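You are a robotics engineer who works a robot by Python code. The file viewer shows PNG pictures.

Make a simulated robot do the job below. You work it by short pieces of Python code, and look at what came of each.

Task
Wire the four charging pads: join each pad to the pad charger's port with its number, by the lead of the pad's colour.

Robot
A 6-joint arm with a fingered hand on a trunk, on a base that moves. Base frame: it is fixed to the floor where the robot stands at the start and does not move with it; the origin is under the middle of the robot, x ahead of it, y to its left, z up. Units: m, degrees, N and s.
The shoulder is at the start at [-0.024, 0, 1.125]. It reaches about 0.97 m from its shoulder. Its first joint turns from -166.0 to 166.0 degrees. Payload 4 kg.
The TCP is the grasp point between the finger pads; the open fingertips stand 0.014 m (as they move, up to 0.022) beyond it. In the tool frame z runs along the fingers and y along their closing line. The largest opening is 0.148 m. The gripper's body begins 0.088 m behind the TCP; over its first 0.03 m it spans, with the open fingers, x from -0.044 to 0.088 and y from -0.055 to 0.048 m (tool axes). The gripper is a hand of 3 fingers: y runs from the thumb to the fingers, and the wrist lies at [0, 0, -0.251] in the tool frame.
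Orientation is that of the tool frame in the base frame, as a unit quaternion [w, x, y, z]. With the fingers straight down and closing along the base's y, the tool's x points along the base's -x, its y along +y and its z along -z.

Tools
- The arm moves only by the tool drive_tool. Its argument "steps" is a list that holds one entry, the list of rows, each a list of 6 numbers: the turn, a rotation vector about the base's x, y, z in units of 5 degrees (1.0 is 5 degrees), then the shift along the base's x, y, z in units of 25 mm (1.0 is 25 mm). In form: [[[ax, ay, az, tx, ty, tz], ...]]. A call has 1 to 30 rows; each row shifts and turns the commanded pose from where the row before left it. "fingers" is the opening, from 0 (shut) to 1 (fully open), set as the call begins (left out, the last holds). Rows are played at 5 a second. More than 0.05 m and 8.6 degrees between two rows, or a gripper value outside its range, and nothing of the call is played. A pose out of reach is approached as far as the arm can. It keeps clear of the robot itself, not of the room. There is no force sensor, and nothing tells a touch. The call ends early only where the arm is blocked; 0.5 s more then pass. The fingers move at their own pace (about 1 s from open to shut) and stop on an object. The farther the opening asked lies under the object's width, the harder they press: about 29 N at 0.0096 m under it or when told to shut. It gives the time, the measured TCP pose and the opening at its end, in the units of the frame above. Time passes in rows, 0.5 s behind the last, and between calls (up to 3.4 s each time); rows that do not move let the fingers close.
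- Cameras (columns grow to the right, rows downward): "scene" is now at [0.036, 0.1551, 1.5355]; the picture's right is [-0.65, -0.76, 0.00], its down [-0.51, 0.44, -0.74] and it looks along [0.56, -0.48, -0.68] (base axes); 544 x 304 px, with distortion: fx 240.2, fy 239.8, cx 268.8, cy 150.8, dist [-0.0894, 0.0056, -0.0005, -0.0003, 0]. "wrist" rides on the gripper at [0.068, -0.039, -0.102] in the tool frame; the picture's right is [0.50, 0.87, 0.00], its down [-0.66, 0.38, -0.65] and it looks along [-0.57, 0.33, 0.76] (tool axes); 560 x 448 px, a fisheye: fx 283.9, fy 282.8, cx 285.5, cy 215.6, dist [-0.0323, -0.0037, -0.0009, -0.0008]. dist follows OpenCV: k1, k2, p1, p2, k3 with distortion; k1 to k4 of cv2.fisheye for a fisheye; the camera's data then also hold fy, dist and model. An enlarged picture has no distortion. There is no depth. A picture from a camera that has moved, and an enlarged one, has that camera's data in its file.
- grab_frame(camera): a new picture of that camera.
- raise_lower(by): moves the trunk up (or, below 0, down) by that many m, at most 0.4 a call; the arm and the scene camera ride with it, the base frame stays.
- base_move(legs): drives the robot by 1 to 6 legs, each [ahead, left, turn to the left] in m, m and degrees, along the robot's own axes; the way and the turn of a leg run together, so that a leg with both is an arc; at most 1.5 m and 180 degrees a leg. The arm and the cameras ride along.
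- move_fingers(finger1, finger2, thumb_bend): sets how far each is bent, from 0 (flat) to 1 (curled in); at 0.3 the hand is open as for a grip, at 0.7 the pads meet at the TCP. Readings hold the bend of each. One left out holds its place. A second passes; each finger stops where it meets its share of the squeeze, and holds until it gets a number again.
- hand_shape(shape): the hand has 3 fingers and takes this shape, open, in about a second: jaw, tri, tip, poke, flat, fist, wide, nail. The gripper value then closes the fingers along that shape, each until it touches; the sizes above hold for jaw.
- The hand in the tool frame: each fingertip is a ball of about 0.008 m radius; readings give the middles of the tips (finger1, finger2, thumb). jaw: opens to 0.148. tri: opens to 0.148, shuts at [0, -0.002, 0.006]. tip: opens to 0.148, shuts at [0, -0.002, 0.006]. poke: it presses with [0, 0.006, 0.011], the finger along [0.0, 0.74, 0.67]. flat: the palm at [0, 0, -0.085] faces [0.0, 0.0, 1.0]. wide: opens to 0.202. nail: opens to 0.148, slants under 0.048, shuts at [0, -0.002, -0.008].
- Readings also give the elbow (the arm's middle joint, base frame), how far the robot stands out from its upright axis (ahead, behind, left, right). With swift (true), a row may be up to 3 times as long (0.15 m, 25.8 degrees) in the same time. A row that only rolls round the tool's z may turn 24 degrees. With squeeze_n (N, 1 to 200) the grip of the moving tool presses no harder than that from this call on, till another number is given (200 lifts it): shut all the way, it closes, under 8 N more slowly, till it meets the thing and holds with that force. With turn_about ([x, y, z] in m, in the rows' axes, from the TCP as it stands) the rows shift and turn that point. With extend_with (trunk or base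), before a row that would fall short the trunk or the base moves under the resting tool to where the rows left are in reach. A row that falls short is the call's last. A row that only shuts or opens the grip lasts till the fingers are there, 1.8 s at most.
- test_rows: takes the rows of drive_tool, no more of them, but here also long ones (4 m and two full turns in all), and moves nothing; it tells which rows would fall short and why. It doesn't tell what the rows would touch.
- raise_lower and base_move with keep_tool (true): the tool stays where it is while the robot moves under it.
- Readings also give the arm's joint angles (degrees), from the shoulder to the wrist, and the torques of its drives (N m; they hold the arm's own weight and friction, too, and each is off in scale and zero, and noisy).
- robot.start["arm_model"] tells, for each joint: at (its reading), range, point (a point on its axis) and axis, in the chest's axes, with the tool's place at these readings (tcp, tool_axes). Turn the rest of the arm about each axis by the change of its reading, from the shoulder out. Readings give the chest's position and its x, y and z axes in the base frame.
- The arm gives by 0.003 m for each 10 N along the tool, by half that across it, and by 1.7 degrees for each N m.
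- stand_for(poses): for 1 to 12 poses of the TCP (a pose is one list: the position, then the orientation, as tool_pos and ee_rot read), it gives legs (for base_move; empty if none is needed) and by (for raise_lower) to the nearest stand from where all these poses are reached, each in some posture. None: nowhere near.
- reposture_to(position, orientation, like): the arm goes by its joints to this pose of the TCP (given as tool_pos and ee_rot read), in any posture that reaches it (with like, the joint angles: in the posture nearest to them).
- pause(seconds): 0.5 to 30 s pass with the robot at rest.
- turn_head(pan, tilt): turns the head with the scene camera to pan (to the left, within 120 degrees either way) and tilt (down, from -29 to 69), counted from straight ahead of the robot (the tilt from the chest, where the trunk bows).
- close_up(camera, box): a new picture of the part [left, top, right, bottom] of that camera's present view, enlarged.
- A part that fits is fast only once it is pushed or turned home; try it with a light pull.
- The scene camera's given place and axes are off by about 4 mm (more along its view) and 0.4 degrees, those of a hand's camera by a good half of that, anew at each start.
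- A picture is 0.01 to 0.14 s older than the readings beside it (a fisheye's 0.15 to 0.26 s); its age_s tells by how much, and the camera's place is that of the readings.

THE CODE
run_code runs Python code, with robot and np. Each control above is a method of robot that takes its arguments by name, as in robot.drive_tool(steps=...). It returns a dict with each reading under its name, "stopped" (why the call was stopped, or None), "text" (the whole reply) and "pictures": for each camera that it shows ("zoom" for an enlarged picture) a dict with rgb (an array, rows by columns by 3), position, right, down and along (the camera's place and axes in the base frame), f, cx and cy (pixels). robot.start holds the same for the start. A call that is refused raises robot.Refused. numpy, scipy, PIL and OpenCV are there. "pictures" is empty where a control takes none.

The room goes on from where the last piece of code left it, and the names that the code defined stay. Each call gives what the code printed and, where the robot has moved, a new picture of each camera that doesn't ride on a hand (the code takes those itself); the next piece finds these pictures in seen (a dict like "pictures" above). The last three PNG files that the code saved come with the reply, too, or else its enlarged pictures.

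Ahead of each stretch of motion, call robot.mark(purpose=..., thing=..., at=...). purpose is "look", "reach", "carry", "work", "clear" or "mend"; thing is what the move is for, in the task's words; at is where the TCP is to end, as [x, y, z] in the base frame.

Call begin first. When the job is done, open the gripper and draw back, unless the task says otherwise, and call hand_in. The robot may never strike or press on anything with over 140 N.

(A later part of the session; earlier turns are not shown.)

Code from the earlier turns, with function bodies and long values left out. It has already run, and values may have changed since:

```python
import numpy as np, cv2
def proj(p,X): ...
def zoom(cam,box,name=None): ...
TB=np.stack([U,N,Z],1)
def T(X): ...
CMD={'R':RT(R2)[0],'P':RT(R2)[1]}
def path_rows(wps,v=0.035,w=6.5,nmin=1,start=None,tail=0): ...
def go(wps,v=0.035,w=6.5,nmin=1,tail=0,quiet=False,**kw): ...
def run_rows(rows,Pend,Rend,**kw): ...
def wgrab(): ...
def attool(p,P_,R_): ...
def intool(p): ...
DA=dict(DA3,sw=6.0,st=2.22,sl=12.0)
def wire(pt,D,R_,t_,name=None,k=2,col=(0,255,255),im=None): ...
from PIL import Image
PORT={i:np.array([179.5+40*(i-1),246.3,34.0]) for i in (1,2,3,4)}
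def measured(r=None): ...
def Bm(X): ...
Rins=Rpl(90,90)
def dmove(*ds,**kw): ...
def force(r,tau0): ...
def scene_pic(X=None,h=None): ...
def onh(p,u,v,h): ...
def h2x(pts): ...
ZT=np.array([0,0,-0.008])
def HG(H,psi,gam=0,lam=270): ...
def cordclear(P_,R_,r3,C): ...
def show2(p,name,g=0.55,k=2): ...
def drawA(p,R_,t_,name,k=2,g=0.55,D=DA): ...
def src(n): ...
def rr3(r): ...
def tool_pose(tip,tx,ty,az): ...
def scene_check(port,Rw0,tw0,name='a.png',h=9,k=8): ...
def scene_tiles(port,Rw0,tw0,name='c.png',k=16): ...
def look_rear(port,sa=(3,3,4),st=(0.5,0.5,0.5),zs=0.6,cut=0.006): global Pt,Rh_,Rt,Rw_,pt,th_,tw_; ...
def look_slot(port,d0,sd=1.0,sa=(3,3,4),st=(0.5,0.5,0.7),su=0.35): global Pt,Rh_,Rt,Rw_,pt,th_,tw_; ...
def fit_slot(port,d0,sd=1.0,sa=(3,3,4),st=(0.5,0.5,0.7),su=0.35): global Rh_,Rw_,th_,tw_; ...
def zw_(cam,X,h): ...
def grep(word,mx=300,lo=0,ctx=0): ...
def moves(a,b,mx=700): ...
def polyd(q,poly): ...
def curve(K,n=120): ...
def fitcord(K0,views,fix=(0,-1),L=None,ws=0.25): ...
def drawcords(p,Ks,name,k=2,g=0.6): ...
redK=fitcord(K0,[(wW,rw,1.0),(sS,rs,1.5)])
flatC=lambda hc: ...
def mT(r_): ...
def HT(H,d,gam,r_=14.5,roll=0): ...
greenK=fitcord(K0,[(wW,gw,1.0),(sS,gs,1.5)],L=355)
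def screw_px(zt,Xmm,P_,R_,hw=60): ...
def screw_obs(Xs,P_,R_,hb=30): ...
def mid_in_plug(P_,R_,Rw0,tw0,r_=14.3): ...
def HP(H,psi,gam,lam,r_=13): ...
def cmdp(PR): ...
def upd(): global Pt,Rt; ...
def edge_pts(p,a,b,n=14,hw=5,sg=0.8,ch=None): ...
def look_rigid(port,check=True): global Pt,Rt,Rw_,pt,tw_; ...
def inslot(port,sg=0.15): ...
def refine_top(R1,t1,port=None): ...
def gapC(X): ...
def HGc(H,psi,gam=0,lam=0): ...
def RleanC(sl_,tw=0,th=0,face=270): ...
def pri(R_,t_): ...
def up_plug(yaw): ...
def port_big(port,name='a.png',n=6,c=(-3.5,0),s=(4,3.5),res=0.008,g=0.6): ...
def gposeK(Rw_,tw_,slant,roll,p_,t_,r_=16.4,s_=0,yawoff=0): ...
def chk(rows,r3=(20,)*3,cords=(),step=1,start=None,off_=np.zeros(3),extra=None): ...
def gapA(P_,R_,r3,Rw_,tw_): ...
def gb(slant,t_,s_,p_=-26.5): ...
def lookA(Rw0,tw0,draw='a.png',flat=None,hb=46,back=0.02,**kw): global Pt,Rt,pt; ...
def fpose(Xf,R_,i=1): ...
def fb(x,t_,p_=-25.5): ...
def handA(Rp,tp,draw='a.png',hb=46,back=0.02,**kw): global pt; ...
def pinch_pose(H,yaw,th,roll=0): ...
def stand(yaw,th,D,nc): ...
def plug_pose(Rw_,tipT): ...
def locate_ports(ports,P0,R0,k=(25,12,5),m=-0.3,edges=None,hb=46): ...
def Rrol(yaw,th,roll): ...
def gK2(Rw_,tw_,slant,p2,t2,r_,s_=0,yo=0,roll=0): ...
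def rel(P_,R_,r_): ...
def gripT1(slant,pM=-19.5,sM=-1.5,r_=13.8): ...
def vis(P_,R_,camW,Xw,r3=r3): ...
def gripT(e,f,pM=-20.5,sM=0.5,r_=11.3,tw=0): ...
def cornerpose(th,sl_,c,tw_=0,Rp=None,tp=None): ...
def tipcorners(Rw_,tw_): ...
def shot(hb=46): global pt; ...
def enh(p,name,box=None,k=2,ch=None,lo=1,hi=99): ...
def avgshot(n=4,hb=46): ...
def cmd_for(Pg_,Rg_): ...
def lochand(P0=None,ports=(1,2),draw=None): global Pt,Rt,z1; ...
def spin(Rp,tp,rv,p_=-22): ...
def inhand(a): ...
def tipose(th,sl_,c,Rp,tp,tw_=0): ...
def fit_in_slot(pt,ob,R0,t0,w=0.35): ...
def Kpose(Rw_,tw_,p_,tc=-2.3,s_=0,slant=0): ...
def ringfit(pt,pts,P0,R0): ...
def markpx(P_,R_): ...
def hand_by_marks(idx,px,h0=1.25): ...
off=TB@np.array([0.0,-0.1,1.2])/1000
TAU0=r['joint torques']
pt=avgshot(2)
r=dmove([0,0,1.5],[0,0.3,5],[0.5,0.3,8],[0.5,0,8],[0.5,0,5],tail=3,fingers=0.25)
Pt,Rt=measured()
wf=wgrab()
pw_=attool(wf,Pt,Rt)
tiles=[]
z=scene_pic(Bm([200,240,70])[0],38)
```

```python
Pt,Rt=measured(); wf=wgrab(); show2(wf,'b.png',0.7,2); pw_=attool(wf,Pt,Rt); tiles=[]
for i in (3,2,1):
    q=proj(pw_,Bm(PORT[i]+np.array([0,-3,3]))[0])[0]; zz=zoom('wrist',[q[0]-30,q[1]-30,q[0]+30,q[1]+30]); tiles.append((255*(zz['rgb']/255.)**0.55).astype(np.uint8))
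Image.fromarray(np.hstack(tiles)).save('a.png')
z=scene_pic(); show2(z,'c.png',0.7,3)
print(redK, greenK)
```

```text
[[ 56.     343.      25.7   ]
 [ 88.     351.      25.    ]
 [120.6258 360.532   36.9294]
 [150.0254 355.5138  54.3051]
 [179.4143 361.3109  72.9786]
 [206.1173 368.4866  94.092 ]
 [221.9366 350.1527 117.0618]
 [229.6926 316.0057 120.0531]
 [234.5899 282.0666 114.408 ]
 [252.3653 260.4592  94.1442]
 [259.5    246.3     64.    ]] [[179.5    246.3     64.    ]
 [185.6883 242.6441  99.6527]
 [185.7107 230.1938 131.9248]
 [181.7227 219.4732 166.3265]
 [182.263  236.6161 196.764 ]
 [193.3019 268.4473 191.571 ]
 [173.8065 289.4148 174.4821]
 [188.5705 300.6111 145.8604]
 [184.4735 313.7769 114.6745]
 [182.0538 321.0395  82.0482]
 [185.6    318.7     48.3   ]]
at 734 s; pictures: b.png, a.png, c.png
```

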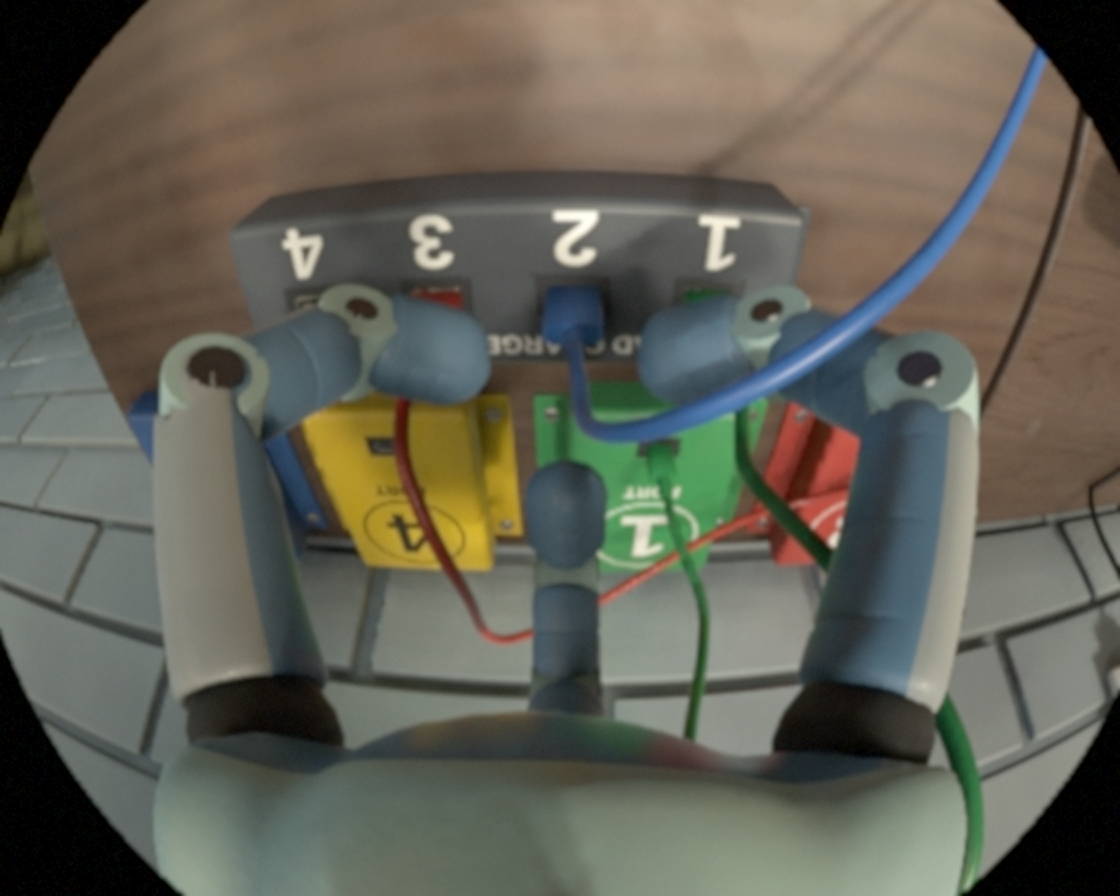

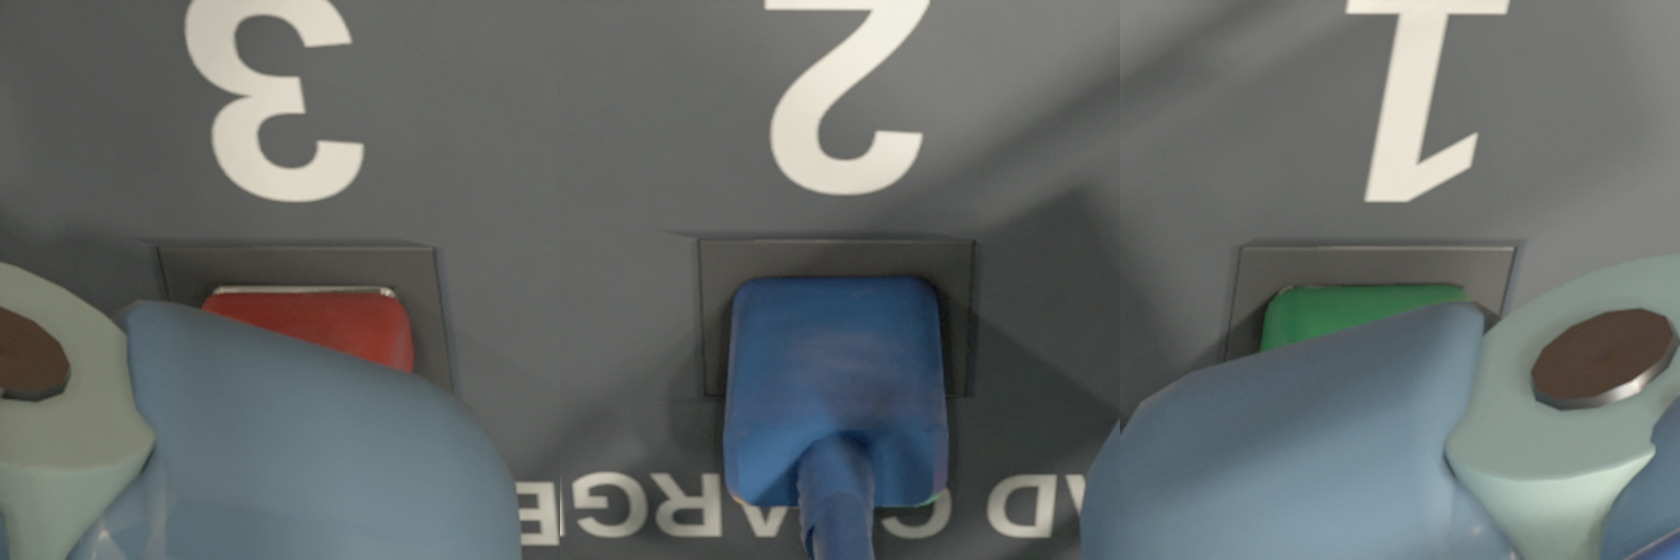

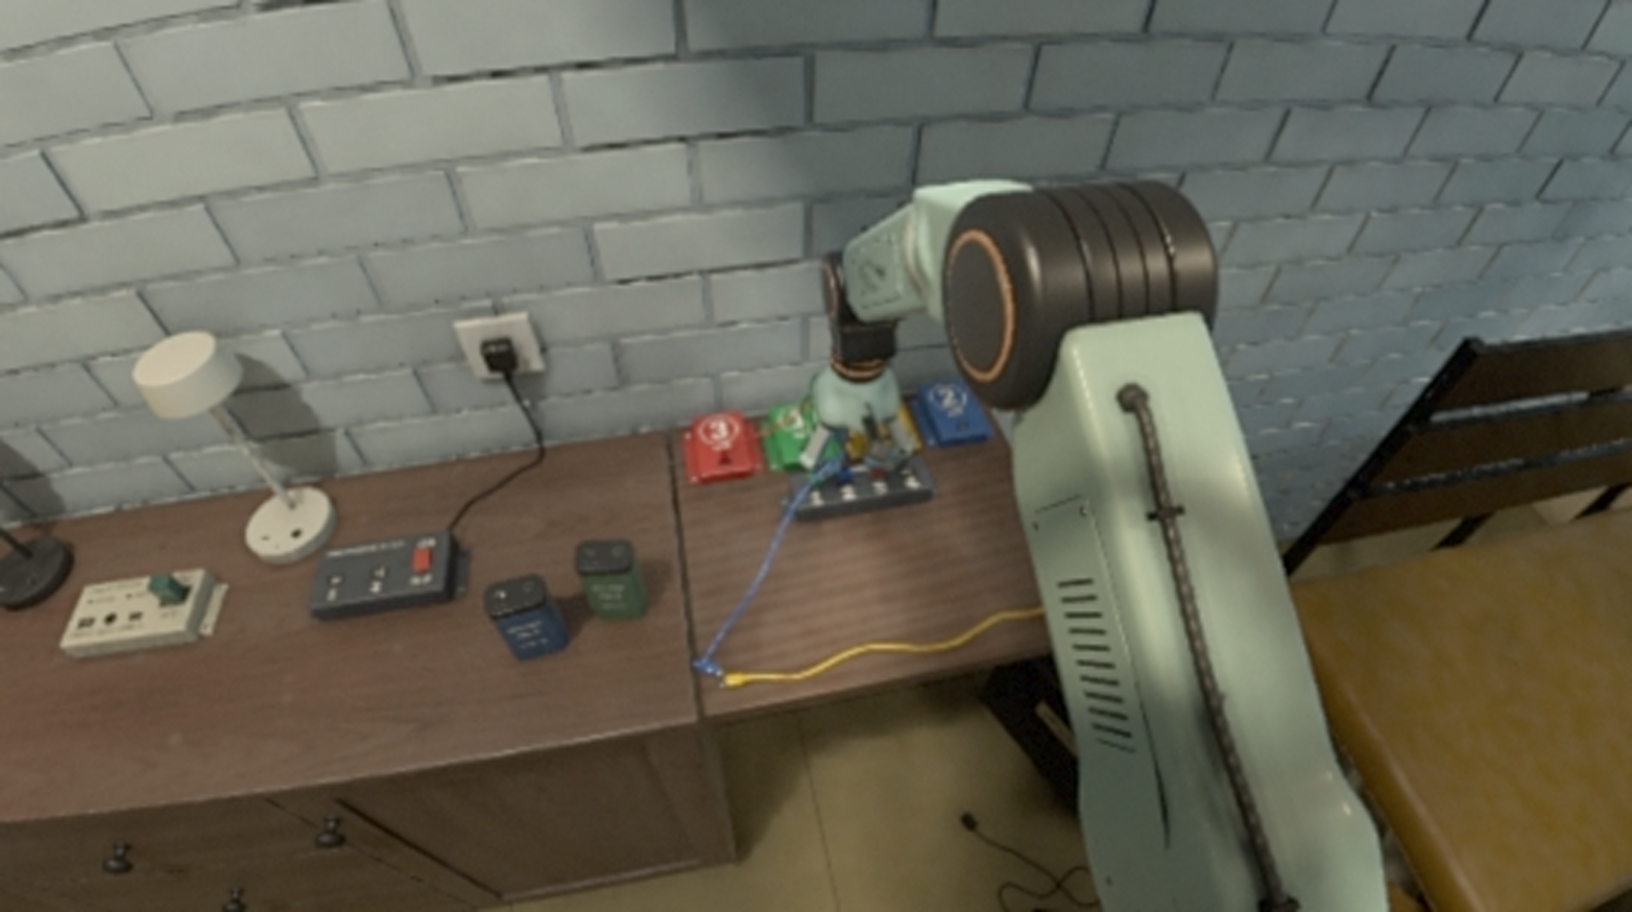

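```python
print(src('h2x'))
Pt,Rt=measured(); wW=attool(wgrab(),Pt,Rt); sS=scene_pic(Bm([120,150,60])[0],62); show2(sS,'c.png',0.6,2); print(sS['rgb'].shape)
```

```text
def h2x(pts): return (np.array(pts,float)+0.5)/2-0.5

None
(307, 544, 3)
at 734 s; pictures: c.png
```

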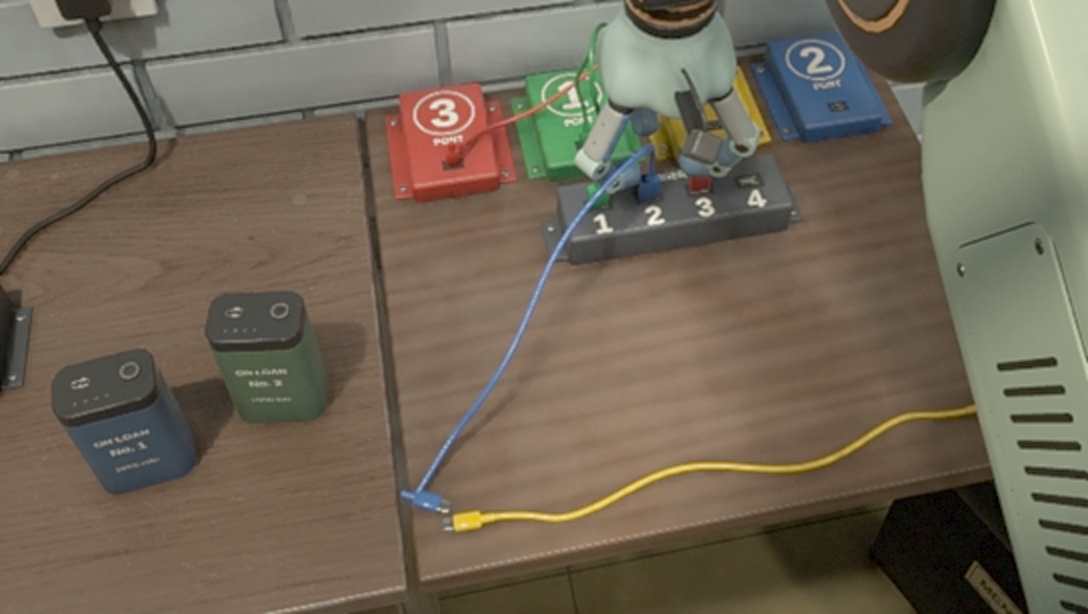

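```python
zs=scene_pic(Bm([30,42,3])[0],10); show2(zs,'c.png',0.7,2)
bw=[(572,335),(580,380),(585,415),(605,435),(650,430),(700,415),(760,390),(820,350),(880,300),(940,235),(990,165),(1020,105),(1040,55)]
bs=[(650,172),(652,148),(635,157),(610,182),(580,220),(552,260),(535,300),(510,355),(485,395),(455,435),(435,465),(418,490)]
K0=np.array([[219.5,246.3,64],[220,245,100],[203,225,118],[178,205,115],[152,185,102],[128,162,88],[105,140,72],[85,118,58],[62,96,42],[42,75,24],[24,55,4]],float)
print(T(onh(sS,h2x([(418,490)])[0],0.003))*1000 if False else '')
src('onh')
```

```text
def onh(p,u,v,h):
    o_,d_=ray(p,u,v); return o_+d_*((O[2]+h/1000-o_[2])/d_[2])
at 734 s; pictures: c.png
```

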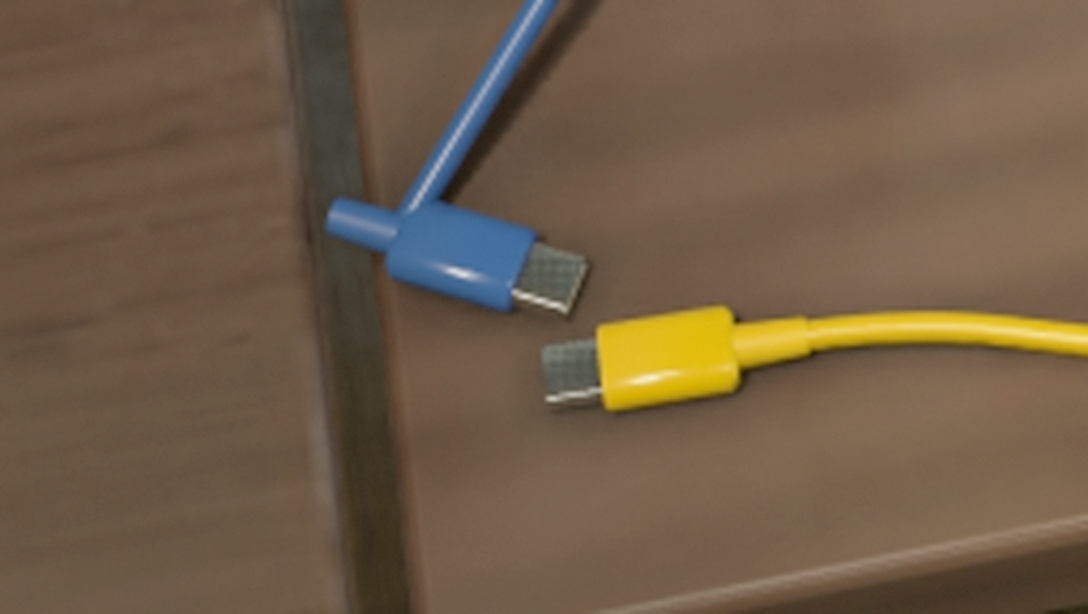

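```python
e=T(onh(zs,*h2x([(402,225)])[0],3))*1000; print(e)
K0[-1]=e
blueK=fitcord(K0,[(wW,bw,1.0),(sS,bs,1.0)],L=355); print(blueK.round(0))
drawcords(wW,[greenK,redK,blueK],'a.png'); drawcords(sS,[greenK,redK,blueK],'c.png')
H1=T(CMD['P']+CMD['R']@ZT)*1000; print(H1)
def HO(H,psi,gam=0,lam=270):
    g=HG(H,psi,gam,lam); return (g[0]-off,g[1])
W=[HO([221,246,110],210,1.5),HO([223,246,128],210,1.5),HO([232,245,137],210,1.5),HO([250,244,137],208,1.5),HO([259,244,128],207,1.5),HO([260.5,244,110],207,1.5),HO([260,244.5,85],209,1.5),HO([259.5,245,67],210,1.5)]
rows=path_rows(W,v=0.012,w=5,tail=0); print(len(rows))
chk(rows,(26,)*3,[redK,blueK,greenK],1,off_=off)
```

```text
[13.1784 55.4583  3.    ]
len 355.0 cost 13.1
[[220. 246.  64.]
 [217. 239.  97.]
 [207. 218. 123.]
 [178. 205. 114.]
 [152. 185.  99.]
 [128. 167.  80.]
 [108. 140.  67.]
 [ 87. 116.  51.]
 [ 63.  95.  35.]
 [ 37.  76.  20.]
 [ 13.  55.   3.]]
[220.9 245.6  85.6]
14
[221. 246.  91.] {'table': 82.5} [(-1.2, 28), (2.9, 9), (-12.2, 17)] [ -2.  44.   0.  78.  -0.  49. -58.] 
[221. 246. 102.] {'table': 92.7} [(-0.9, 24), (3.6, 7), (-9.9, 17)] [ -2.  44.   0.  78.  -0.  50. -58.] 
[222. 246. 113.] {'table': 104.3} [(-1.2, 24), (2.5, 5), (-7.6, 16)] [ -2.  43.   0.  78.  -0.  51. -58.] 
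[223. 246. 124.] {'table': 115.5} [(5.8, 24), (4.9, 0), (-6.1, 5)] [ -1.  42.   0.  77.  -0.  52. -59.] 
[229. 245. 133.] {'table': 124.2} [(12.4, 19), (6.4, 0), (-7.9, 8)] [ -1.  41.   0.  77.  -0.  53. -59.] 
[239. 245. 137.] {'table': 127.8} [(15.7, 19), (9.3, 1), (-6.7, 12)] [  0.  40.   0.  78.   0.  53. -60.] 
[250. 244. 135.] {'table': 125.8} [(17.8, 19), (7.9, 5), (-0.9, 12)] [  1.  40.   0.  78.   0.  53. -60.] 
[257. 244. 127.] {'table': 118.4} [(16.4, 19), (2.9, 5), (4.2, 12)] [  2.  41.   0.  78.   0.  52. -60.] 
[260. 244. 117.] {'table': 107.7} [(11.1, 19), (-4.1, 5), (5.9, 12)] [  2.  42.   0.  78.   0.  51. -60.] 
[260. 244. 105.] {'table': 96.1} [(5.3, 19), (-6.2, 8), (7.2, 12)] [  2.  43.   0.  78.   0.  50. -60.] 
[260. 244.  93.] {'table': 84.5} [(2.7, 19), (-8.2, 10), (10.0, 12)] [  2.  44.   0.  78.   0.  49. -61.] 
[260. 245.  82.] {'table': 72.9} [(4.8, 19), (-8.7, 12), (13.6, 12)] [  2.  45.   0.  78.   0.  48. -62.] 
[260. 245.  72.] {'table': 62.7} [(8.9, 19), (-7.2, 14), (16.8, 15)] [  2.  46.   0.  78.   0.  47. -62.] 
[260. 245.  67.] {'table': 58.1} [(10.9, 19), (-7.2, 15), (17.6, 15)] [  2.  47.   0.  78.   0.  46. -62.] 
rows 14 bad 0
at 734 s; pictures: a.png, c.png
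```

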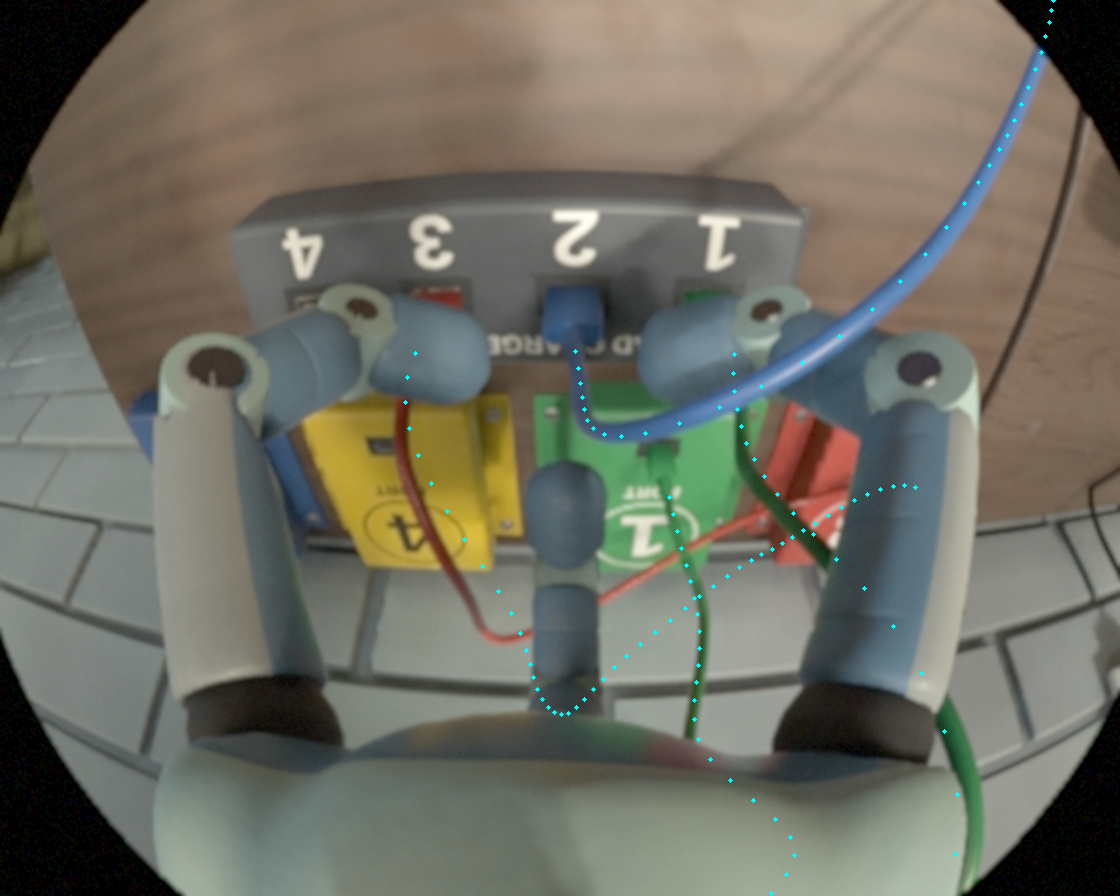

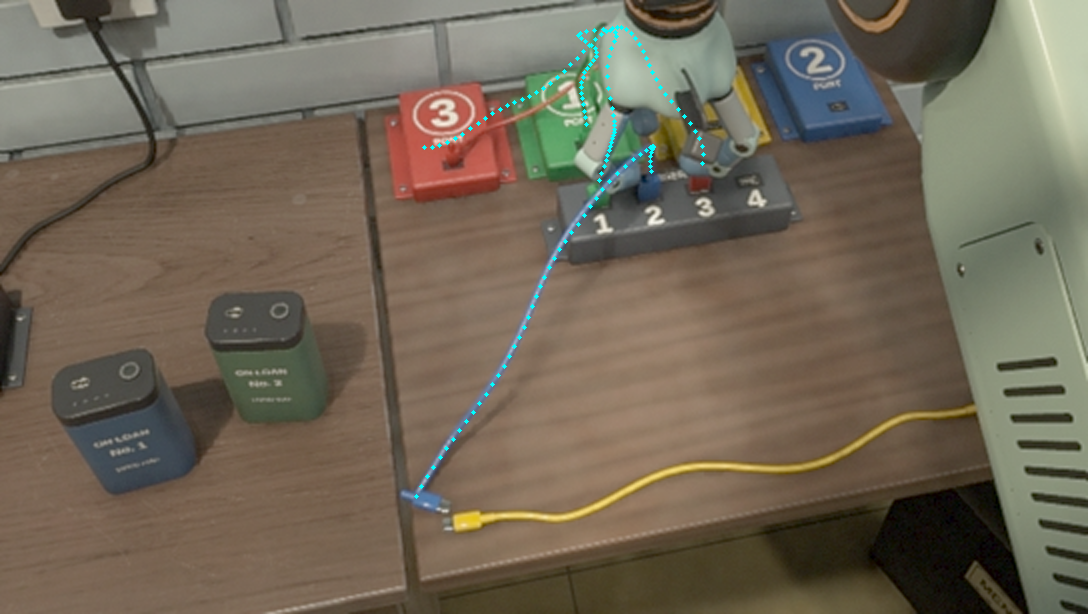

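```python
rw1=[(402,405),(401,440),(410,480),(428,520),(450,565),(472,610),(490,635),(510,638),(530,632),(605,598),(650,570),(700,545),(760,517),(810,502),(845,497)]
wW1=wW; sS1=sS
robot.mark(purpose='reach',thing="red lead's wide plug in port 3",at=[float(x) for x in HG([259.5,245,67],210,1.5)[0]])
r=go([HO([221,246,110],210,1.5),HO([224,246,128],210,1.5),HO([233,245,138],212,1.5)],v=0.012,w=5,tail=3)
Pt,Rt=measured(); wW=attool(wgrab(),Pt,Rt); show2(wW,'a.png',0.7,2); sS=scene_pic(Bm([170,250,90])[0],50); show2(sS,'c.png',0.6,2)
```

```text
t 736.1 tcp(T) [233.1828 246.101  128.5   ] err mm(T) [ 0.1828  0.7916 -0.3027] rot err [-0.0058 -0.0264 -0.1784] stopped None
 bend [0.64, 0.65, 0.53] tips [[0.0223, 0.0133, -0.0081], [-0.0231, 0.0131, -0.0079], [0.0004, -0.0265, -0.0072]] 
 q [-0.4, 40.5, 0.0, 77.2, -0.2, 53.2, -61.5] tau [1.1, -22.81, 0.17, -6.3, -0.08, -0.2, -0.1]
at 736 s; pictures: scene, a.png, c.png
```

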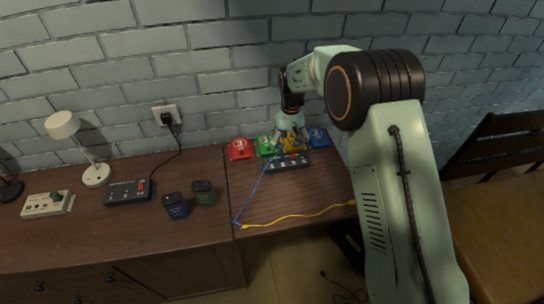

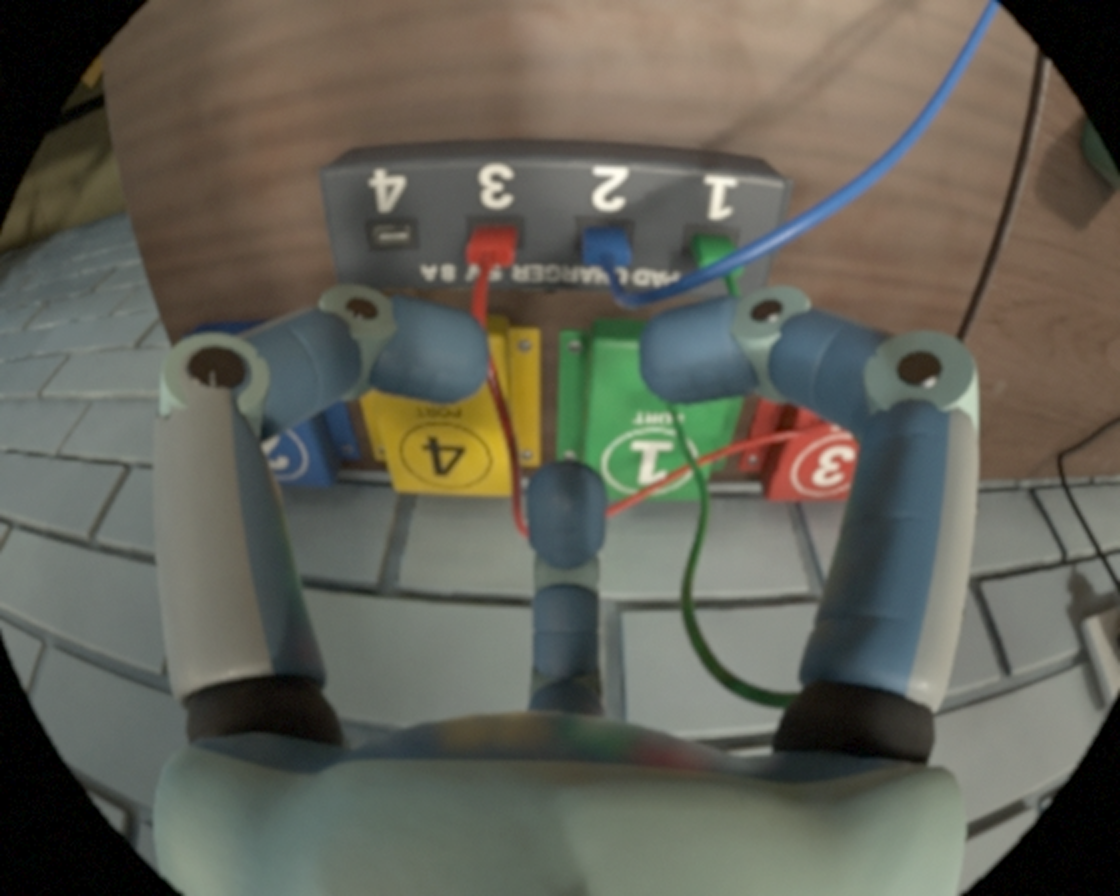

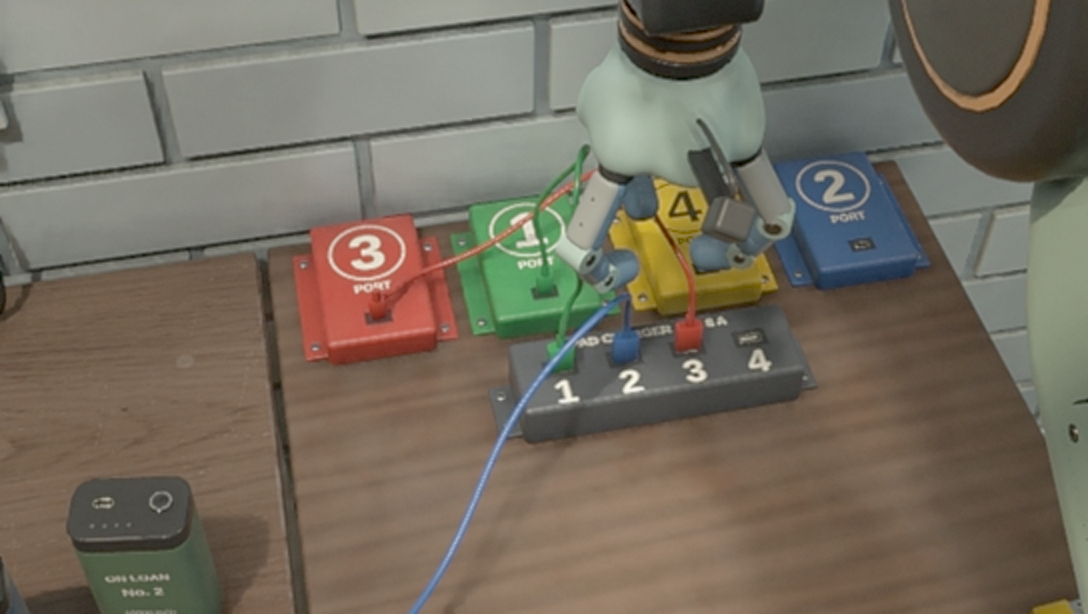

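```python
tiles=[]
for i in (3,2,1):
    q=proj(wW,Bm(PORT[i]+np.array([0,-1,5]))[0])[0]; zz=zoom('wrist',[q[0]-23,q[1]-23,q[0]+23,q[1]+23]); tiles.append((255*(zz['rgb']/255.)**0.55).astype(np.uint8))
Image.fromarray(np.hstack(tiles)).save('a.png')
z=scene_pic(Bm([222,243,45])[0],13); show2(z,'b.png',0.55,2)
rw2=[(484,270),(479,300),(482,330),(490,365),(505,410),(514,450),(517,495),(523,525),(610,512),(650,490),(700,464),(750,443),(795,435)]
rs2=[(690,315),(691,285),(686,258),(672,232),(660,215),(592,177),(560,192),(525,222),(480,250),(440,267),(405,281),(388,295)]
K0=redK.copy(); K0[0]=[79,318.5,40]; K0[1]=[100,330,52]; K0[2]=[130,340,58]
redK2=fitcord(K0,[(wW,rw2,1.0),(wW1,rw1,1.0),(sS,rs2,1.0)],L=355); print(redK2.round(0))
bw2=[(608,265),(615,290),(630,299),(670,290),(720,270),(770,245),(830,207),(880,168),(930,110),(965,55),(993,5)]
bs2=[(627,325),(627,300),(615,300),(580,335),(545,375),(510,420),(485,475),(465,525),(440,575),(415,610)]
blueK=fitcord(blueK,[(wW,bw2,1.0),(sS,bs2,1.0),(sS1,bs[4:],1.5)],L=355); print(blueK.round(0))
drawcords(wW,[greenK,redK2,blueK],'c.png')
```

```text
len 345.0 cost 17.8
[[ 79. 318.  40.]
 [100. 343.  30.]
 [130. 356.  25.]
 [161. 356.  39.]
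 [192. 367.  51.]
 [221. 373.  66.]
 [244. 356.  85.]
 [249. 324.  96.]
 [249. 290. 103.]
 [256. 258.  96.]
 [260. 246.  64.]]
len 353.0 cost 6.7
[[220. 246.  64.]
 [217. 238.  98.]
 [201. 217. 121.]
 [173. 198. 114.]
 [148. 185.  94.]
 [125. 168.  74.]
 [107. 139.  64.]
 [ 86. 113.  52.]
 [ 61.  92.  38.]
 [ 36.  74.  22.]
 [ 13.  55.   3.]]
at 736 s; pictures: a.png, b.png, c.png
```

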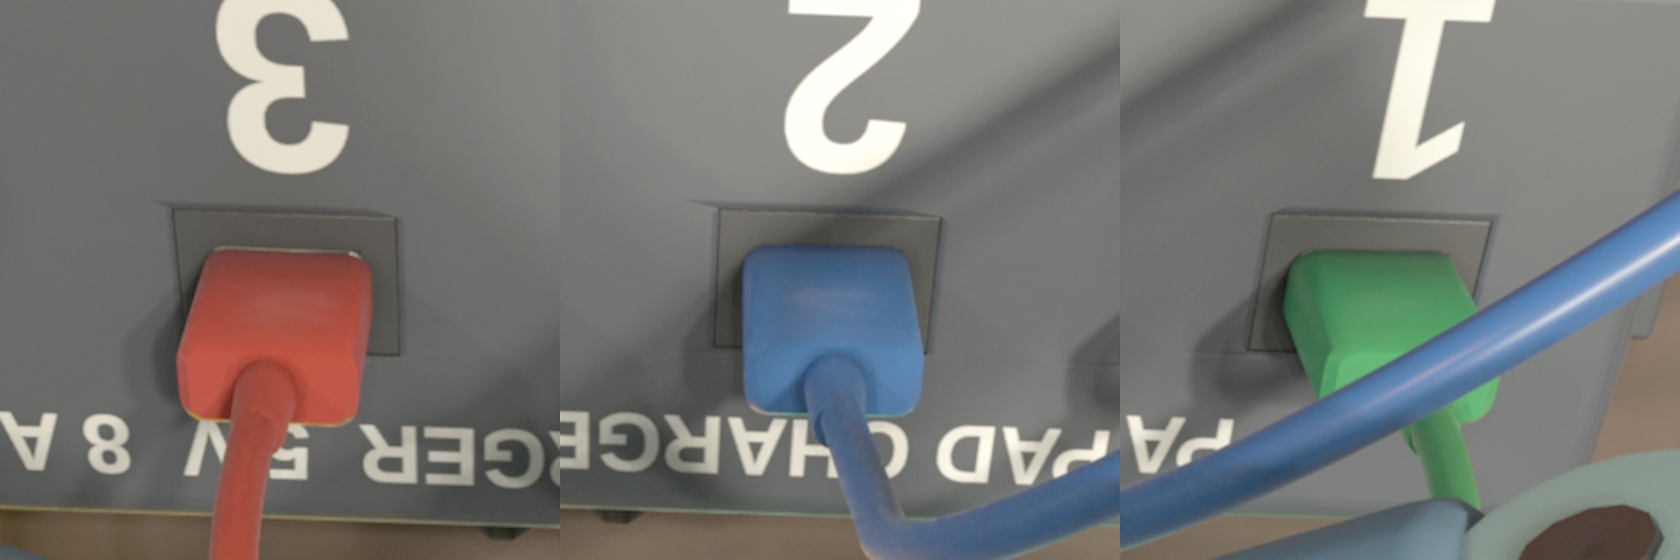

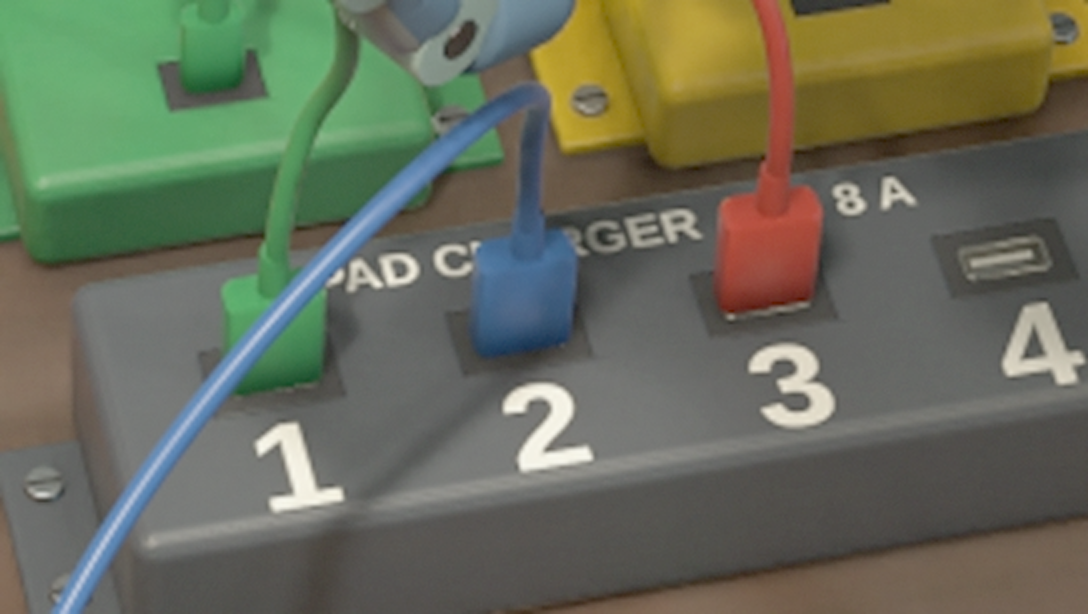

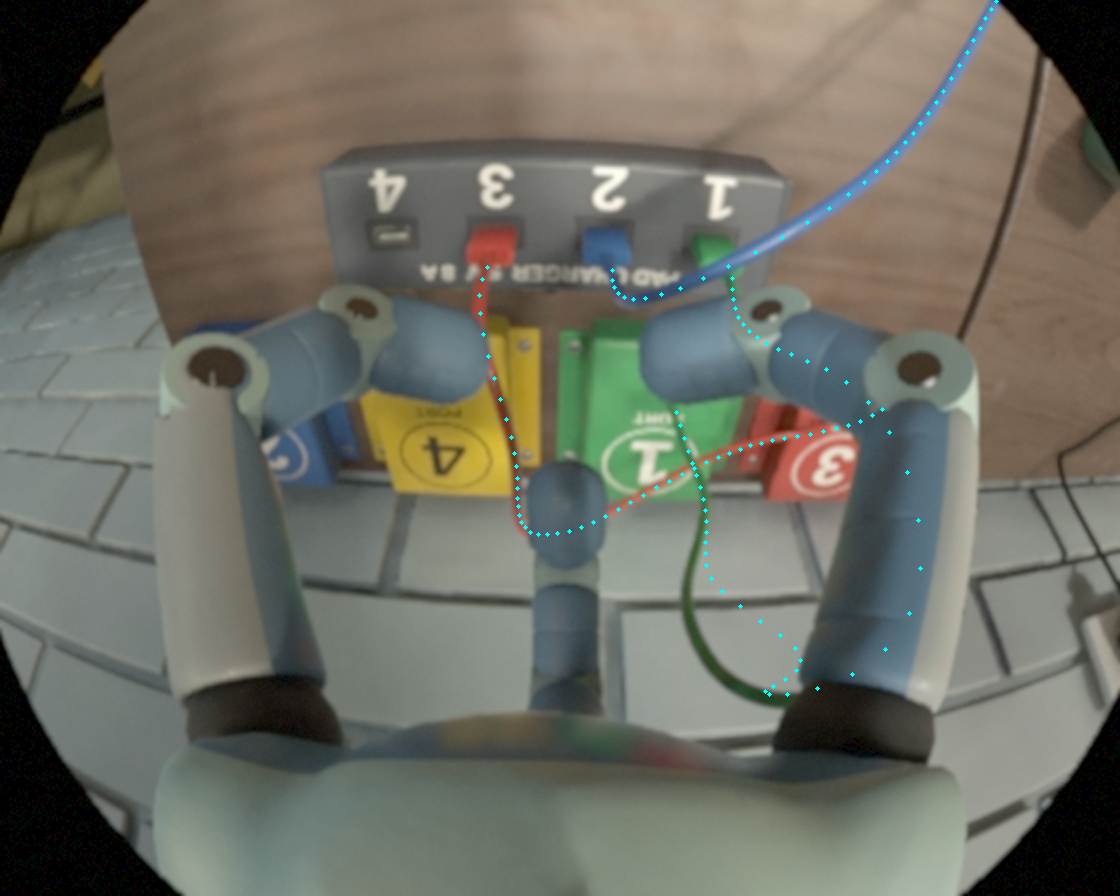

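```python
redK=redK2
gw2=[(731,275),(735,292),(682,425),(690,455),(702,490),(700,530),(689,575),(688,610),(705,655),(740,688),(790,700)]
gs2=[(563,335),(567,310),(577,285),(583,155),(580,175),(565,172),(545,195),(536,215),(543,245),(545,270),(583,148)]
greenK2=fitcord(greenK,[(wW,gw2,1.0),(sS,gs2,1.0)],L=355); print(greenK2.round(0))
drawcords(wW,[greenK2],'a.png'); drawcords(sS,[greenK2],'c.png')
for psi in (190,200,210,240,250,260,270,280,290):
    out=[]
    for rr in (26,20):
        m=[]
        for K in (redK,blueK,greenK2):
            C=curve(K); m.append(min(cordclear(*HG([259.5,245,h],psi,1.5),(rr,)*3,C)[0] for h in (125,115,105,95,85,75,66)))
        out.append(m)
    m=[cordclear(*HG([259.5,245,58],psi,1.5),(12.2,)*3,curve(K))[0] for K in (redK,blueK,greenK2)]
    print(psi,out,m)
```

```text
len 354.0 cost 9.7
[[180. 246.  64.]
 [182. 240.  99.]
 [182. 224. 131.]
 [183. 217. 165.]
 [183. 226. 199.]
 [193. 259. 197.]
 [199. 285. 176.]
 [197. 304. 146.]
 [186. 318. 115.]
 [181. 323.  83.]
 [186. 319.  48.]]
190 [[5.4, -10.8, -0.5], [1.5, -10.8, 5.4]] [2.7, -9.6, 13.8]
200 [[2.0, -10.7, 2.1], [-1.2, -11.0, 7.9]] [2.7, -7.6, 18.2]
210 [[-2.8, -9.2, 7.0], [-3.9, -7.5, 11.7]] [-2.1, -1.3, 24.9]
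240 [[-2.7, 21.5, 13.8], [-4.4, 20.9, 16.4]] [1.1, 22.2, 31.0]
250 [[1.1, 19.0, 4.2], [-1.7, 18.9, 8.6]] [3.0, 16.7, 27.7]
260 [[4.8, 13.8, -1.2], [1.1, 12.9, 4.4]] [3.2, 11.0, 26.5]
270 [[8.0, 7.9, 1.2], [3.7, 6.2, 5.6]] [3.3, 5.3, 27.6]
280 [[10.8, 1.6, 2.2], [6.0, -0.7, 5.5]] [3.1, -0.2, 21.1]
290 [[11.1, -4.8, 4.9], [6.0, -7.5, 7.3]] [2.9, -5.4, 15.4]
at 736 s; pictures: a.png, c.png
```

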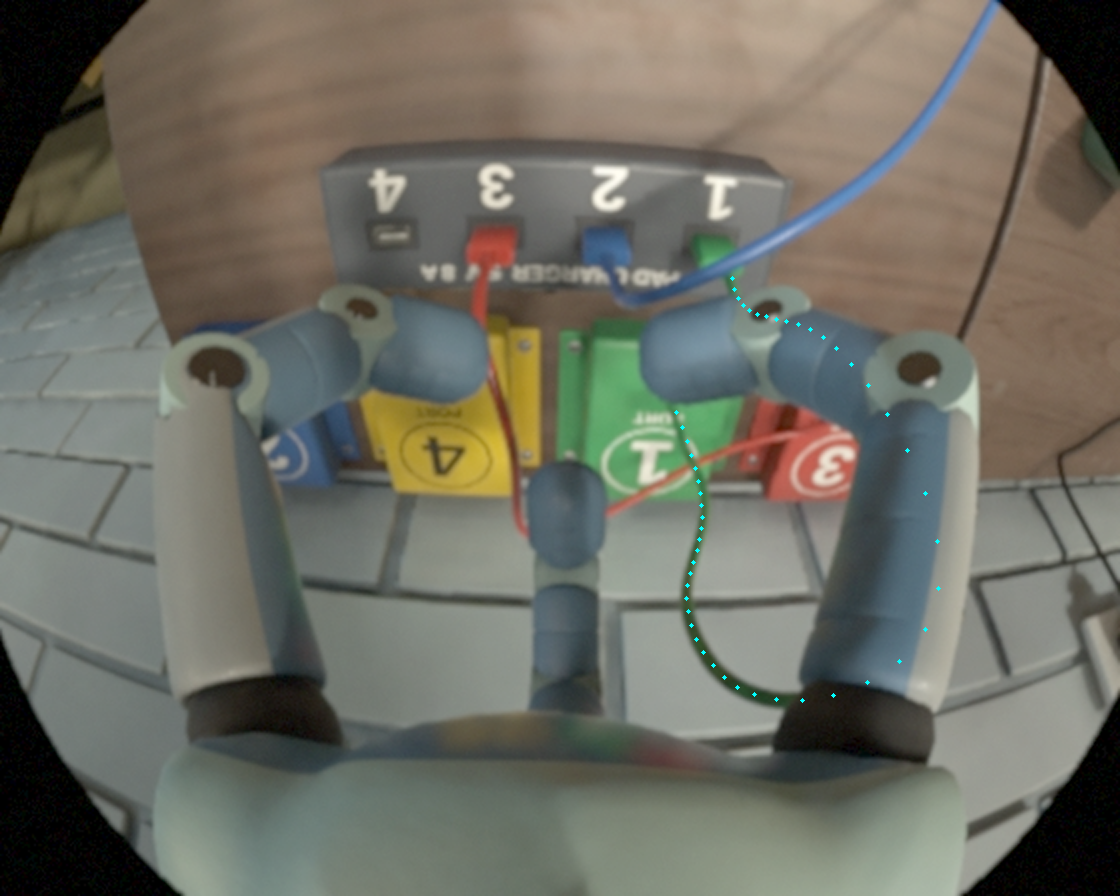

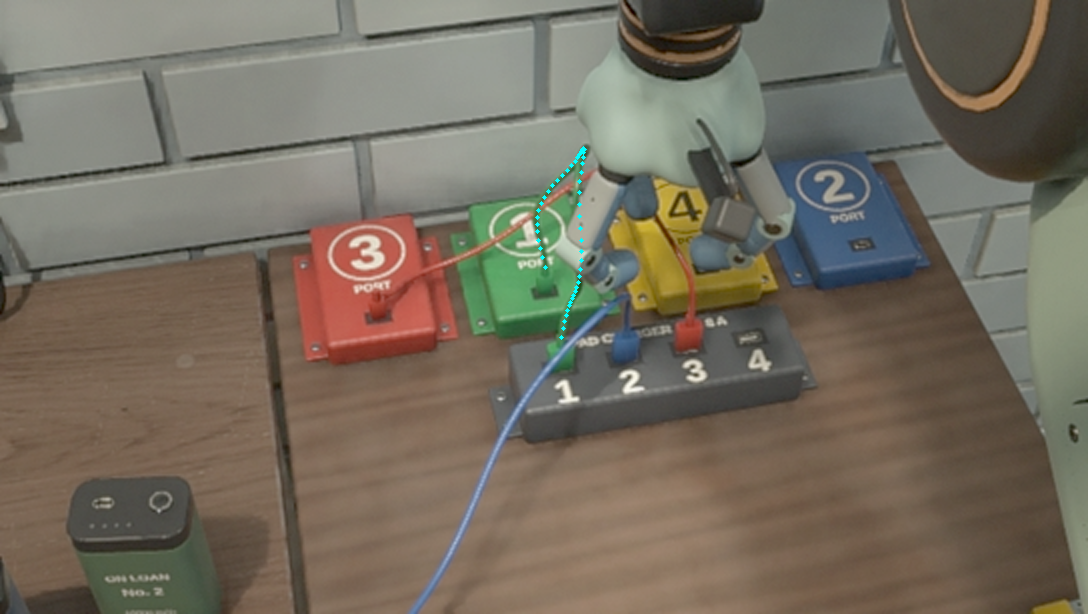

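```python
W=[HO([250,245,139],232,1.5),HO([260,246,131],256,1.5),HO([261,247,114],269,1.5),HO([260,247.4,90],270,1.5),HO([259.5,247.4,67],270,1.5)]
rows=path_rows(W,v=0.011,w=8,tail=3); print(len(rows))
chk(rows,(23,)*3,[redK,blueK,greenK2],1,off_=off); greenK=greenK2
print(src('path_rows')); print(ZT)
```

```text
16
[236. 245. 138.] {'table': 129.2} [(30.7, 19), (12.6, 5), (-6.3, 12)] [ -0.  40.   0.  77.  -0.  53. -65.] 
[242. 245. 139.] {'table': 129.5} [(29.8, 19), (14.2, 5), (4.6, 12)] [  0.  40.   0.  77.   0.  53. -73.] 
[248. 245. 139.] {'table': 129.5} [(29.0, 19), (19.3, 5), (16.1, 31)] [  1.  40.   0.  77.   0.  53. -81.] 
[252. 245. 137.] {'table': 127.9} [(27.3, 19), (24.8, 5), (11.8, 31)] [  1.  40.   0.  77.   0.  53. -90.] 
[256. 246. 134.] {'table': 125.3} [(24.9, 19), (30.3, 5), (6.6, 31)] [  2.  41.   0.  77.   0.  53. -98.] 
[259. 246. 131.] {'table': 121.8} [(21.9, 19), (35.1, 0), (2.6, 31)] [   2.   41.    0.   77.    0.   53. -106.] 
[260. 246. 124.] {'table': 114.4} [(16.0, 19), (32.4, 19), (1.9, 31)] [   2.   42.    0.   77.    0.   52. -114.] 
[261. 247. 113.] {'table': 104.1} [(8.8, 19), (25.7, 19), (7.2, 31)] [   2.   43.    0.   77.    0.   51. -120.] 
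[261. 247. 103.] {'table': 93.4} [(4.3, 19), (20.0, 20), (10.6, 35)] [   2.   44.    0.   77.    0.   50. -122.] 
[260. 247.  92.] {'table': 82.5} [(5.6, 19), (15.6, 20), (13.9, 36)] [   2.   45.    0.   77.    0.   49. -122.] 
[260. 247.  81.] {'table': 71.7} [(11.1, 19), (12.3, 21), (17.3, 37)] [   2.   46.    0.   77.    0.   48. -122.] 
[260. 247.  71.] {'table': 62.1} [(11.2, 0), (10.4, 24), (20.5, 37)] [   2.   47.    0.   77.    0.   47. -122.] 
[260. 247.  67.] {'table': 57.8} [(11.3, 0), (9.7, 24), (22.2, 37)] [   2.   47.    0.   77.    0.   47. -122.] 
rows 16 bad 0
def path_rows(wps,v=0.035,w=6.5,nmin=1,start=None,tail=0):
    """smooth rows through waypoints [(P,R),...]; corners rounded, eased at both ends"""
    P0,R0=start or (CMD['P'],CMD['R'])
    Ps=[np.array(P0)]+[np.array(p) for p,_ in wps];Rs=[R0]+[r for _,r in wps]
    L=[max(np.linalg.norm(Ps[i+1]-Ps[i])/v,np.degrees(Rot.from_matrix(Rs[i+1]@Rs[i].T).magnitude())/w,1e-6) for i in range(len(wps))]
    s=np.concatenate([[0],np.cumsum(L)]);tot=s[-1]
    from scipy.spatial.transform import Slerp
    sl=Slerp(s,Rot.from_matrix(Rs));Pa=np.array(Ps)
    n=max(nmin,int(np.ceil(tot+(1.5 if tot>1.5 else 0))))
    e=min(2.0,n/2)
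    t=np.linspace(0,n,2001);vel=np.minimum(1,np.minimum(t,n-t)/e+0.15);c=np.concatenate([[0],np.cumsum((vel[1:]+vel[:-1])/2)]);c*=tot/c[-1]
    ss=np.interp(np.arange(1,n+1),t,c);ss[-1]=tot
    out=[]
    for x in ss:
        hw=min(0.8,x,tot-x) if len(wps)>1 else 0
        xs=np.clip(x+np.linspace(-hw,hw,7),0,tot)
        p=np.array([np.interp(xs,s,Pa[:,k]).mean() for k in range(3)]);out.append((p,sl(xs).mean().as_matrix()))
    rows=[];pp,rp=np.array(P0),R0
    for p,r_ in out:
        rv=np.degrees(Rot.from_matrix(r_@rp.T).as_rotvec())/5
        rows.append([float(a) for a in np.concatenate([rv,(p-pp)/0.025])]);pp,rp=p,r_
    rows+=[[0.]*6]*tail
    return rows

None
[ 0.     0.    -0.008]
at 736 s; pictures: none, as the robot has not moved
```

```python
r=run_rows(rows,*W[-1],fingers=0.2); TAU0=r['joint torques']; print(rr3(r))
Pt,Rt=measured(); print(T(Pt+Rt@ZT)*1000)
wf=wgrab(); show2(wf,'b.png',0.7,2)
q=proj(attool(wf,Pt,Rt),Bm([259.5,246.3,46])[0])[0]; pt=intool(zoom('wrist',[q[0]-46,q[1]-46,q[0]+46,q[1]+46])); drawA(pt,Rt.T@Rins,Rt.T@(Bm([259.5,246.3,23])[0]-Pt),'a.png')
```

```text
t 739.4 tcp(T) [260.2231 249.6625  58.2   ] err mm(T) [0.7231 1.953  0.3973] rot err [ 0.2908 -0.091  -0.3714] stopped None
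 bend [0.67, 0.67, 0.55] tips [[0.0195, 0.011, -0.0083], [-0.0202, 0.0104, -0.0082], [-0.0002, -0.0233, -0.0081]] 
 q [2.2, 47.2, 0.0, 77.0, 0.4, 46.5, -122.3] tau [1.55, -24.03, 0.53, -5.52, -0.01, -0.26, -0.1]
[22.4 22.7 23.3]
[260.2089 249.4125  66.1961]
at 739 s; pictures: scene, b.png, a.png
```

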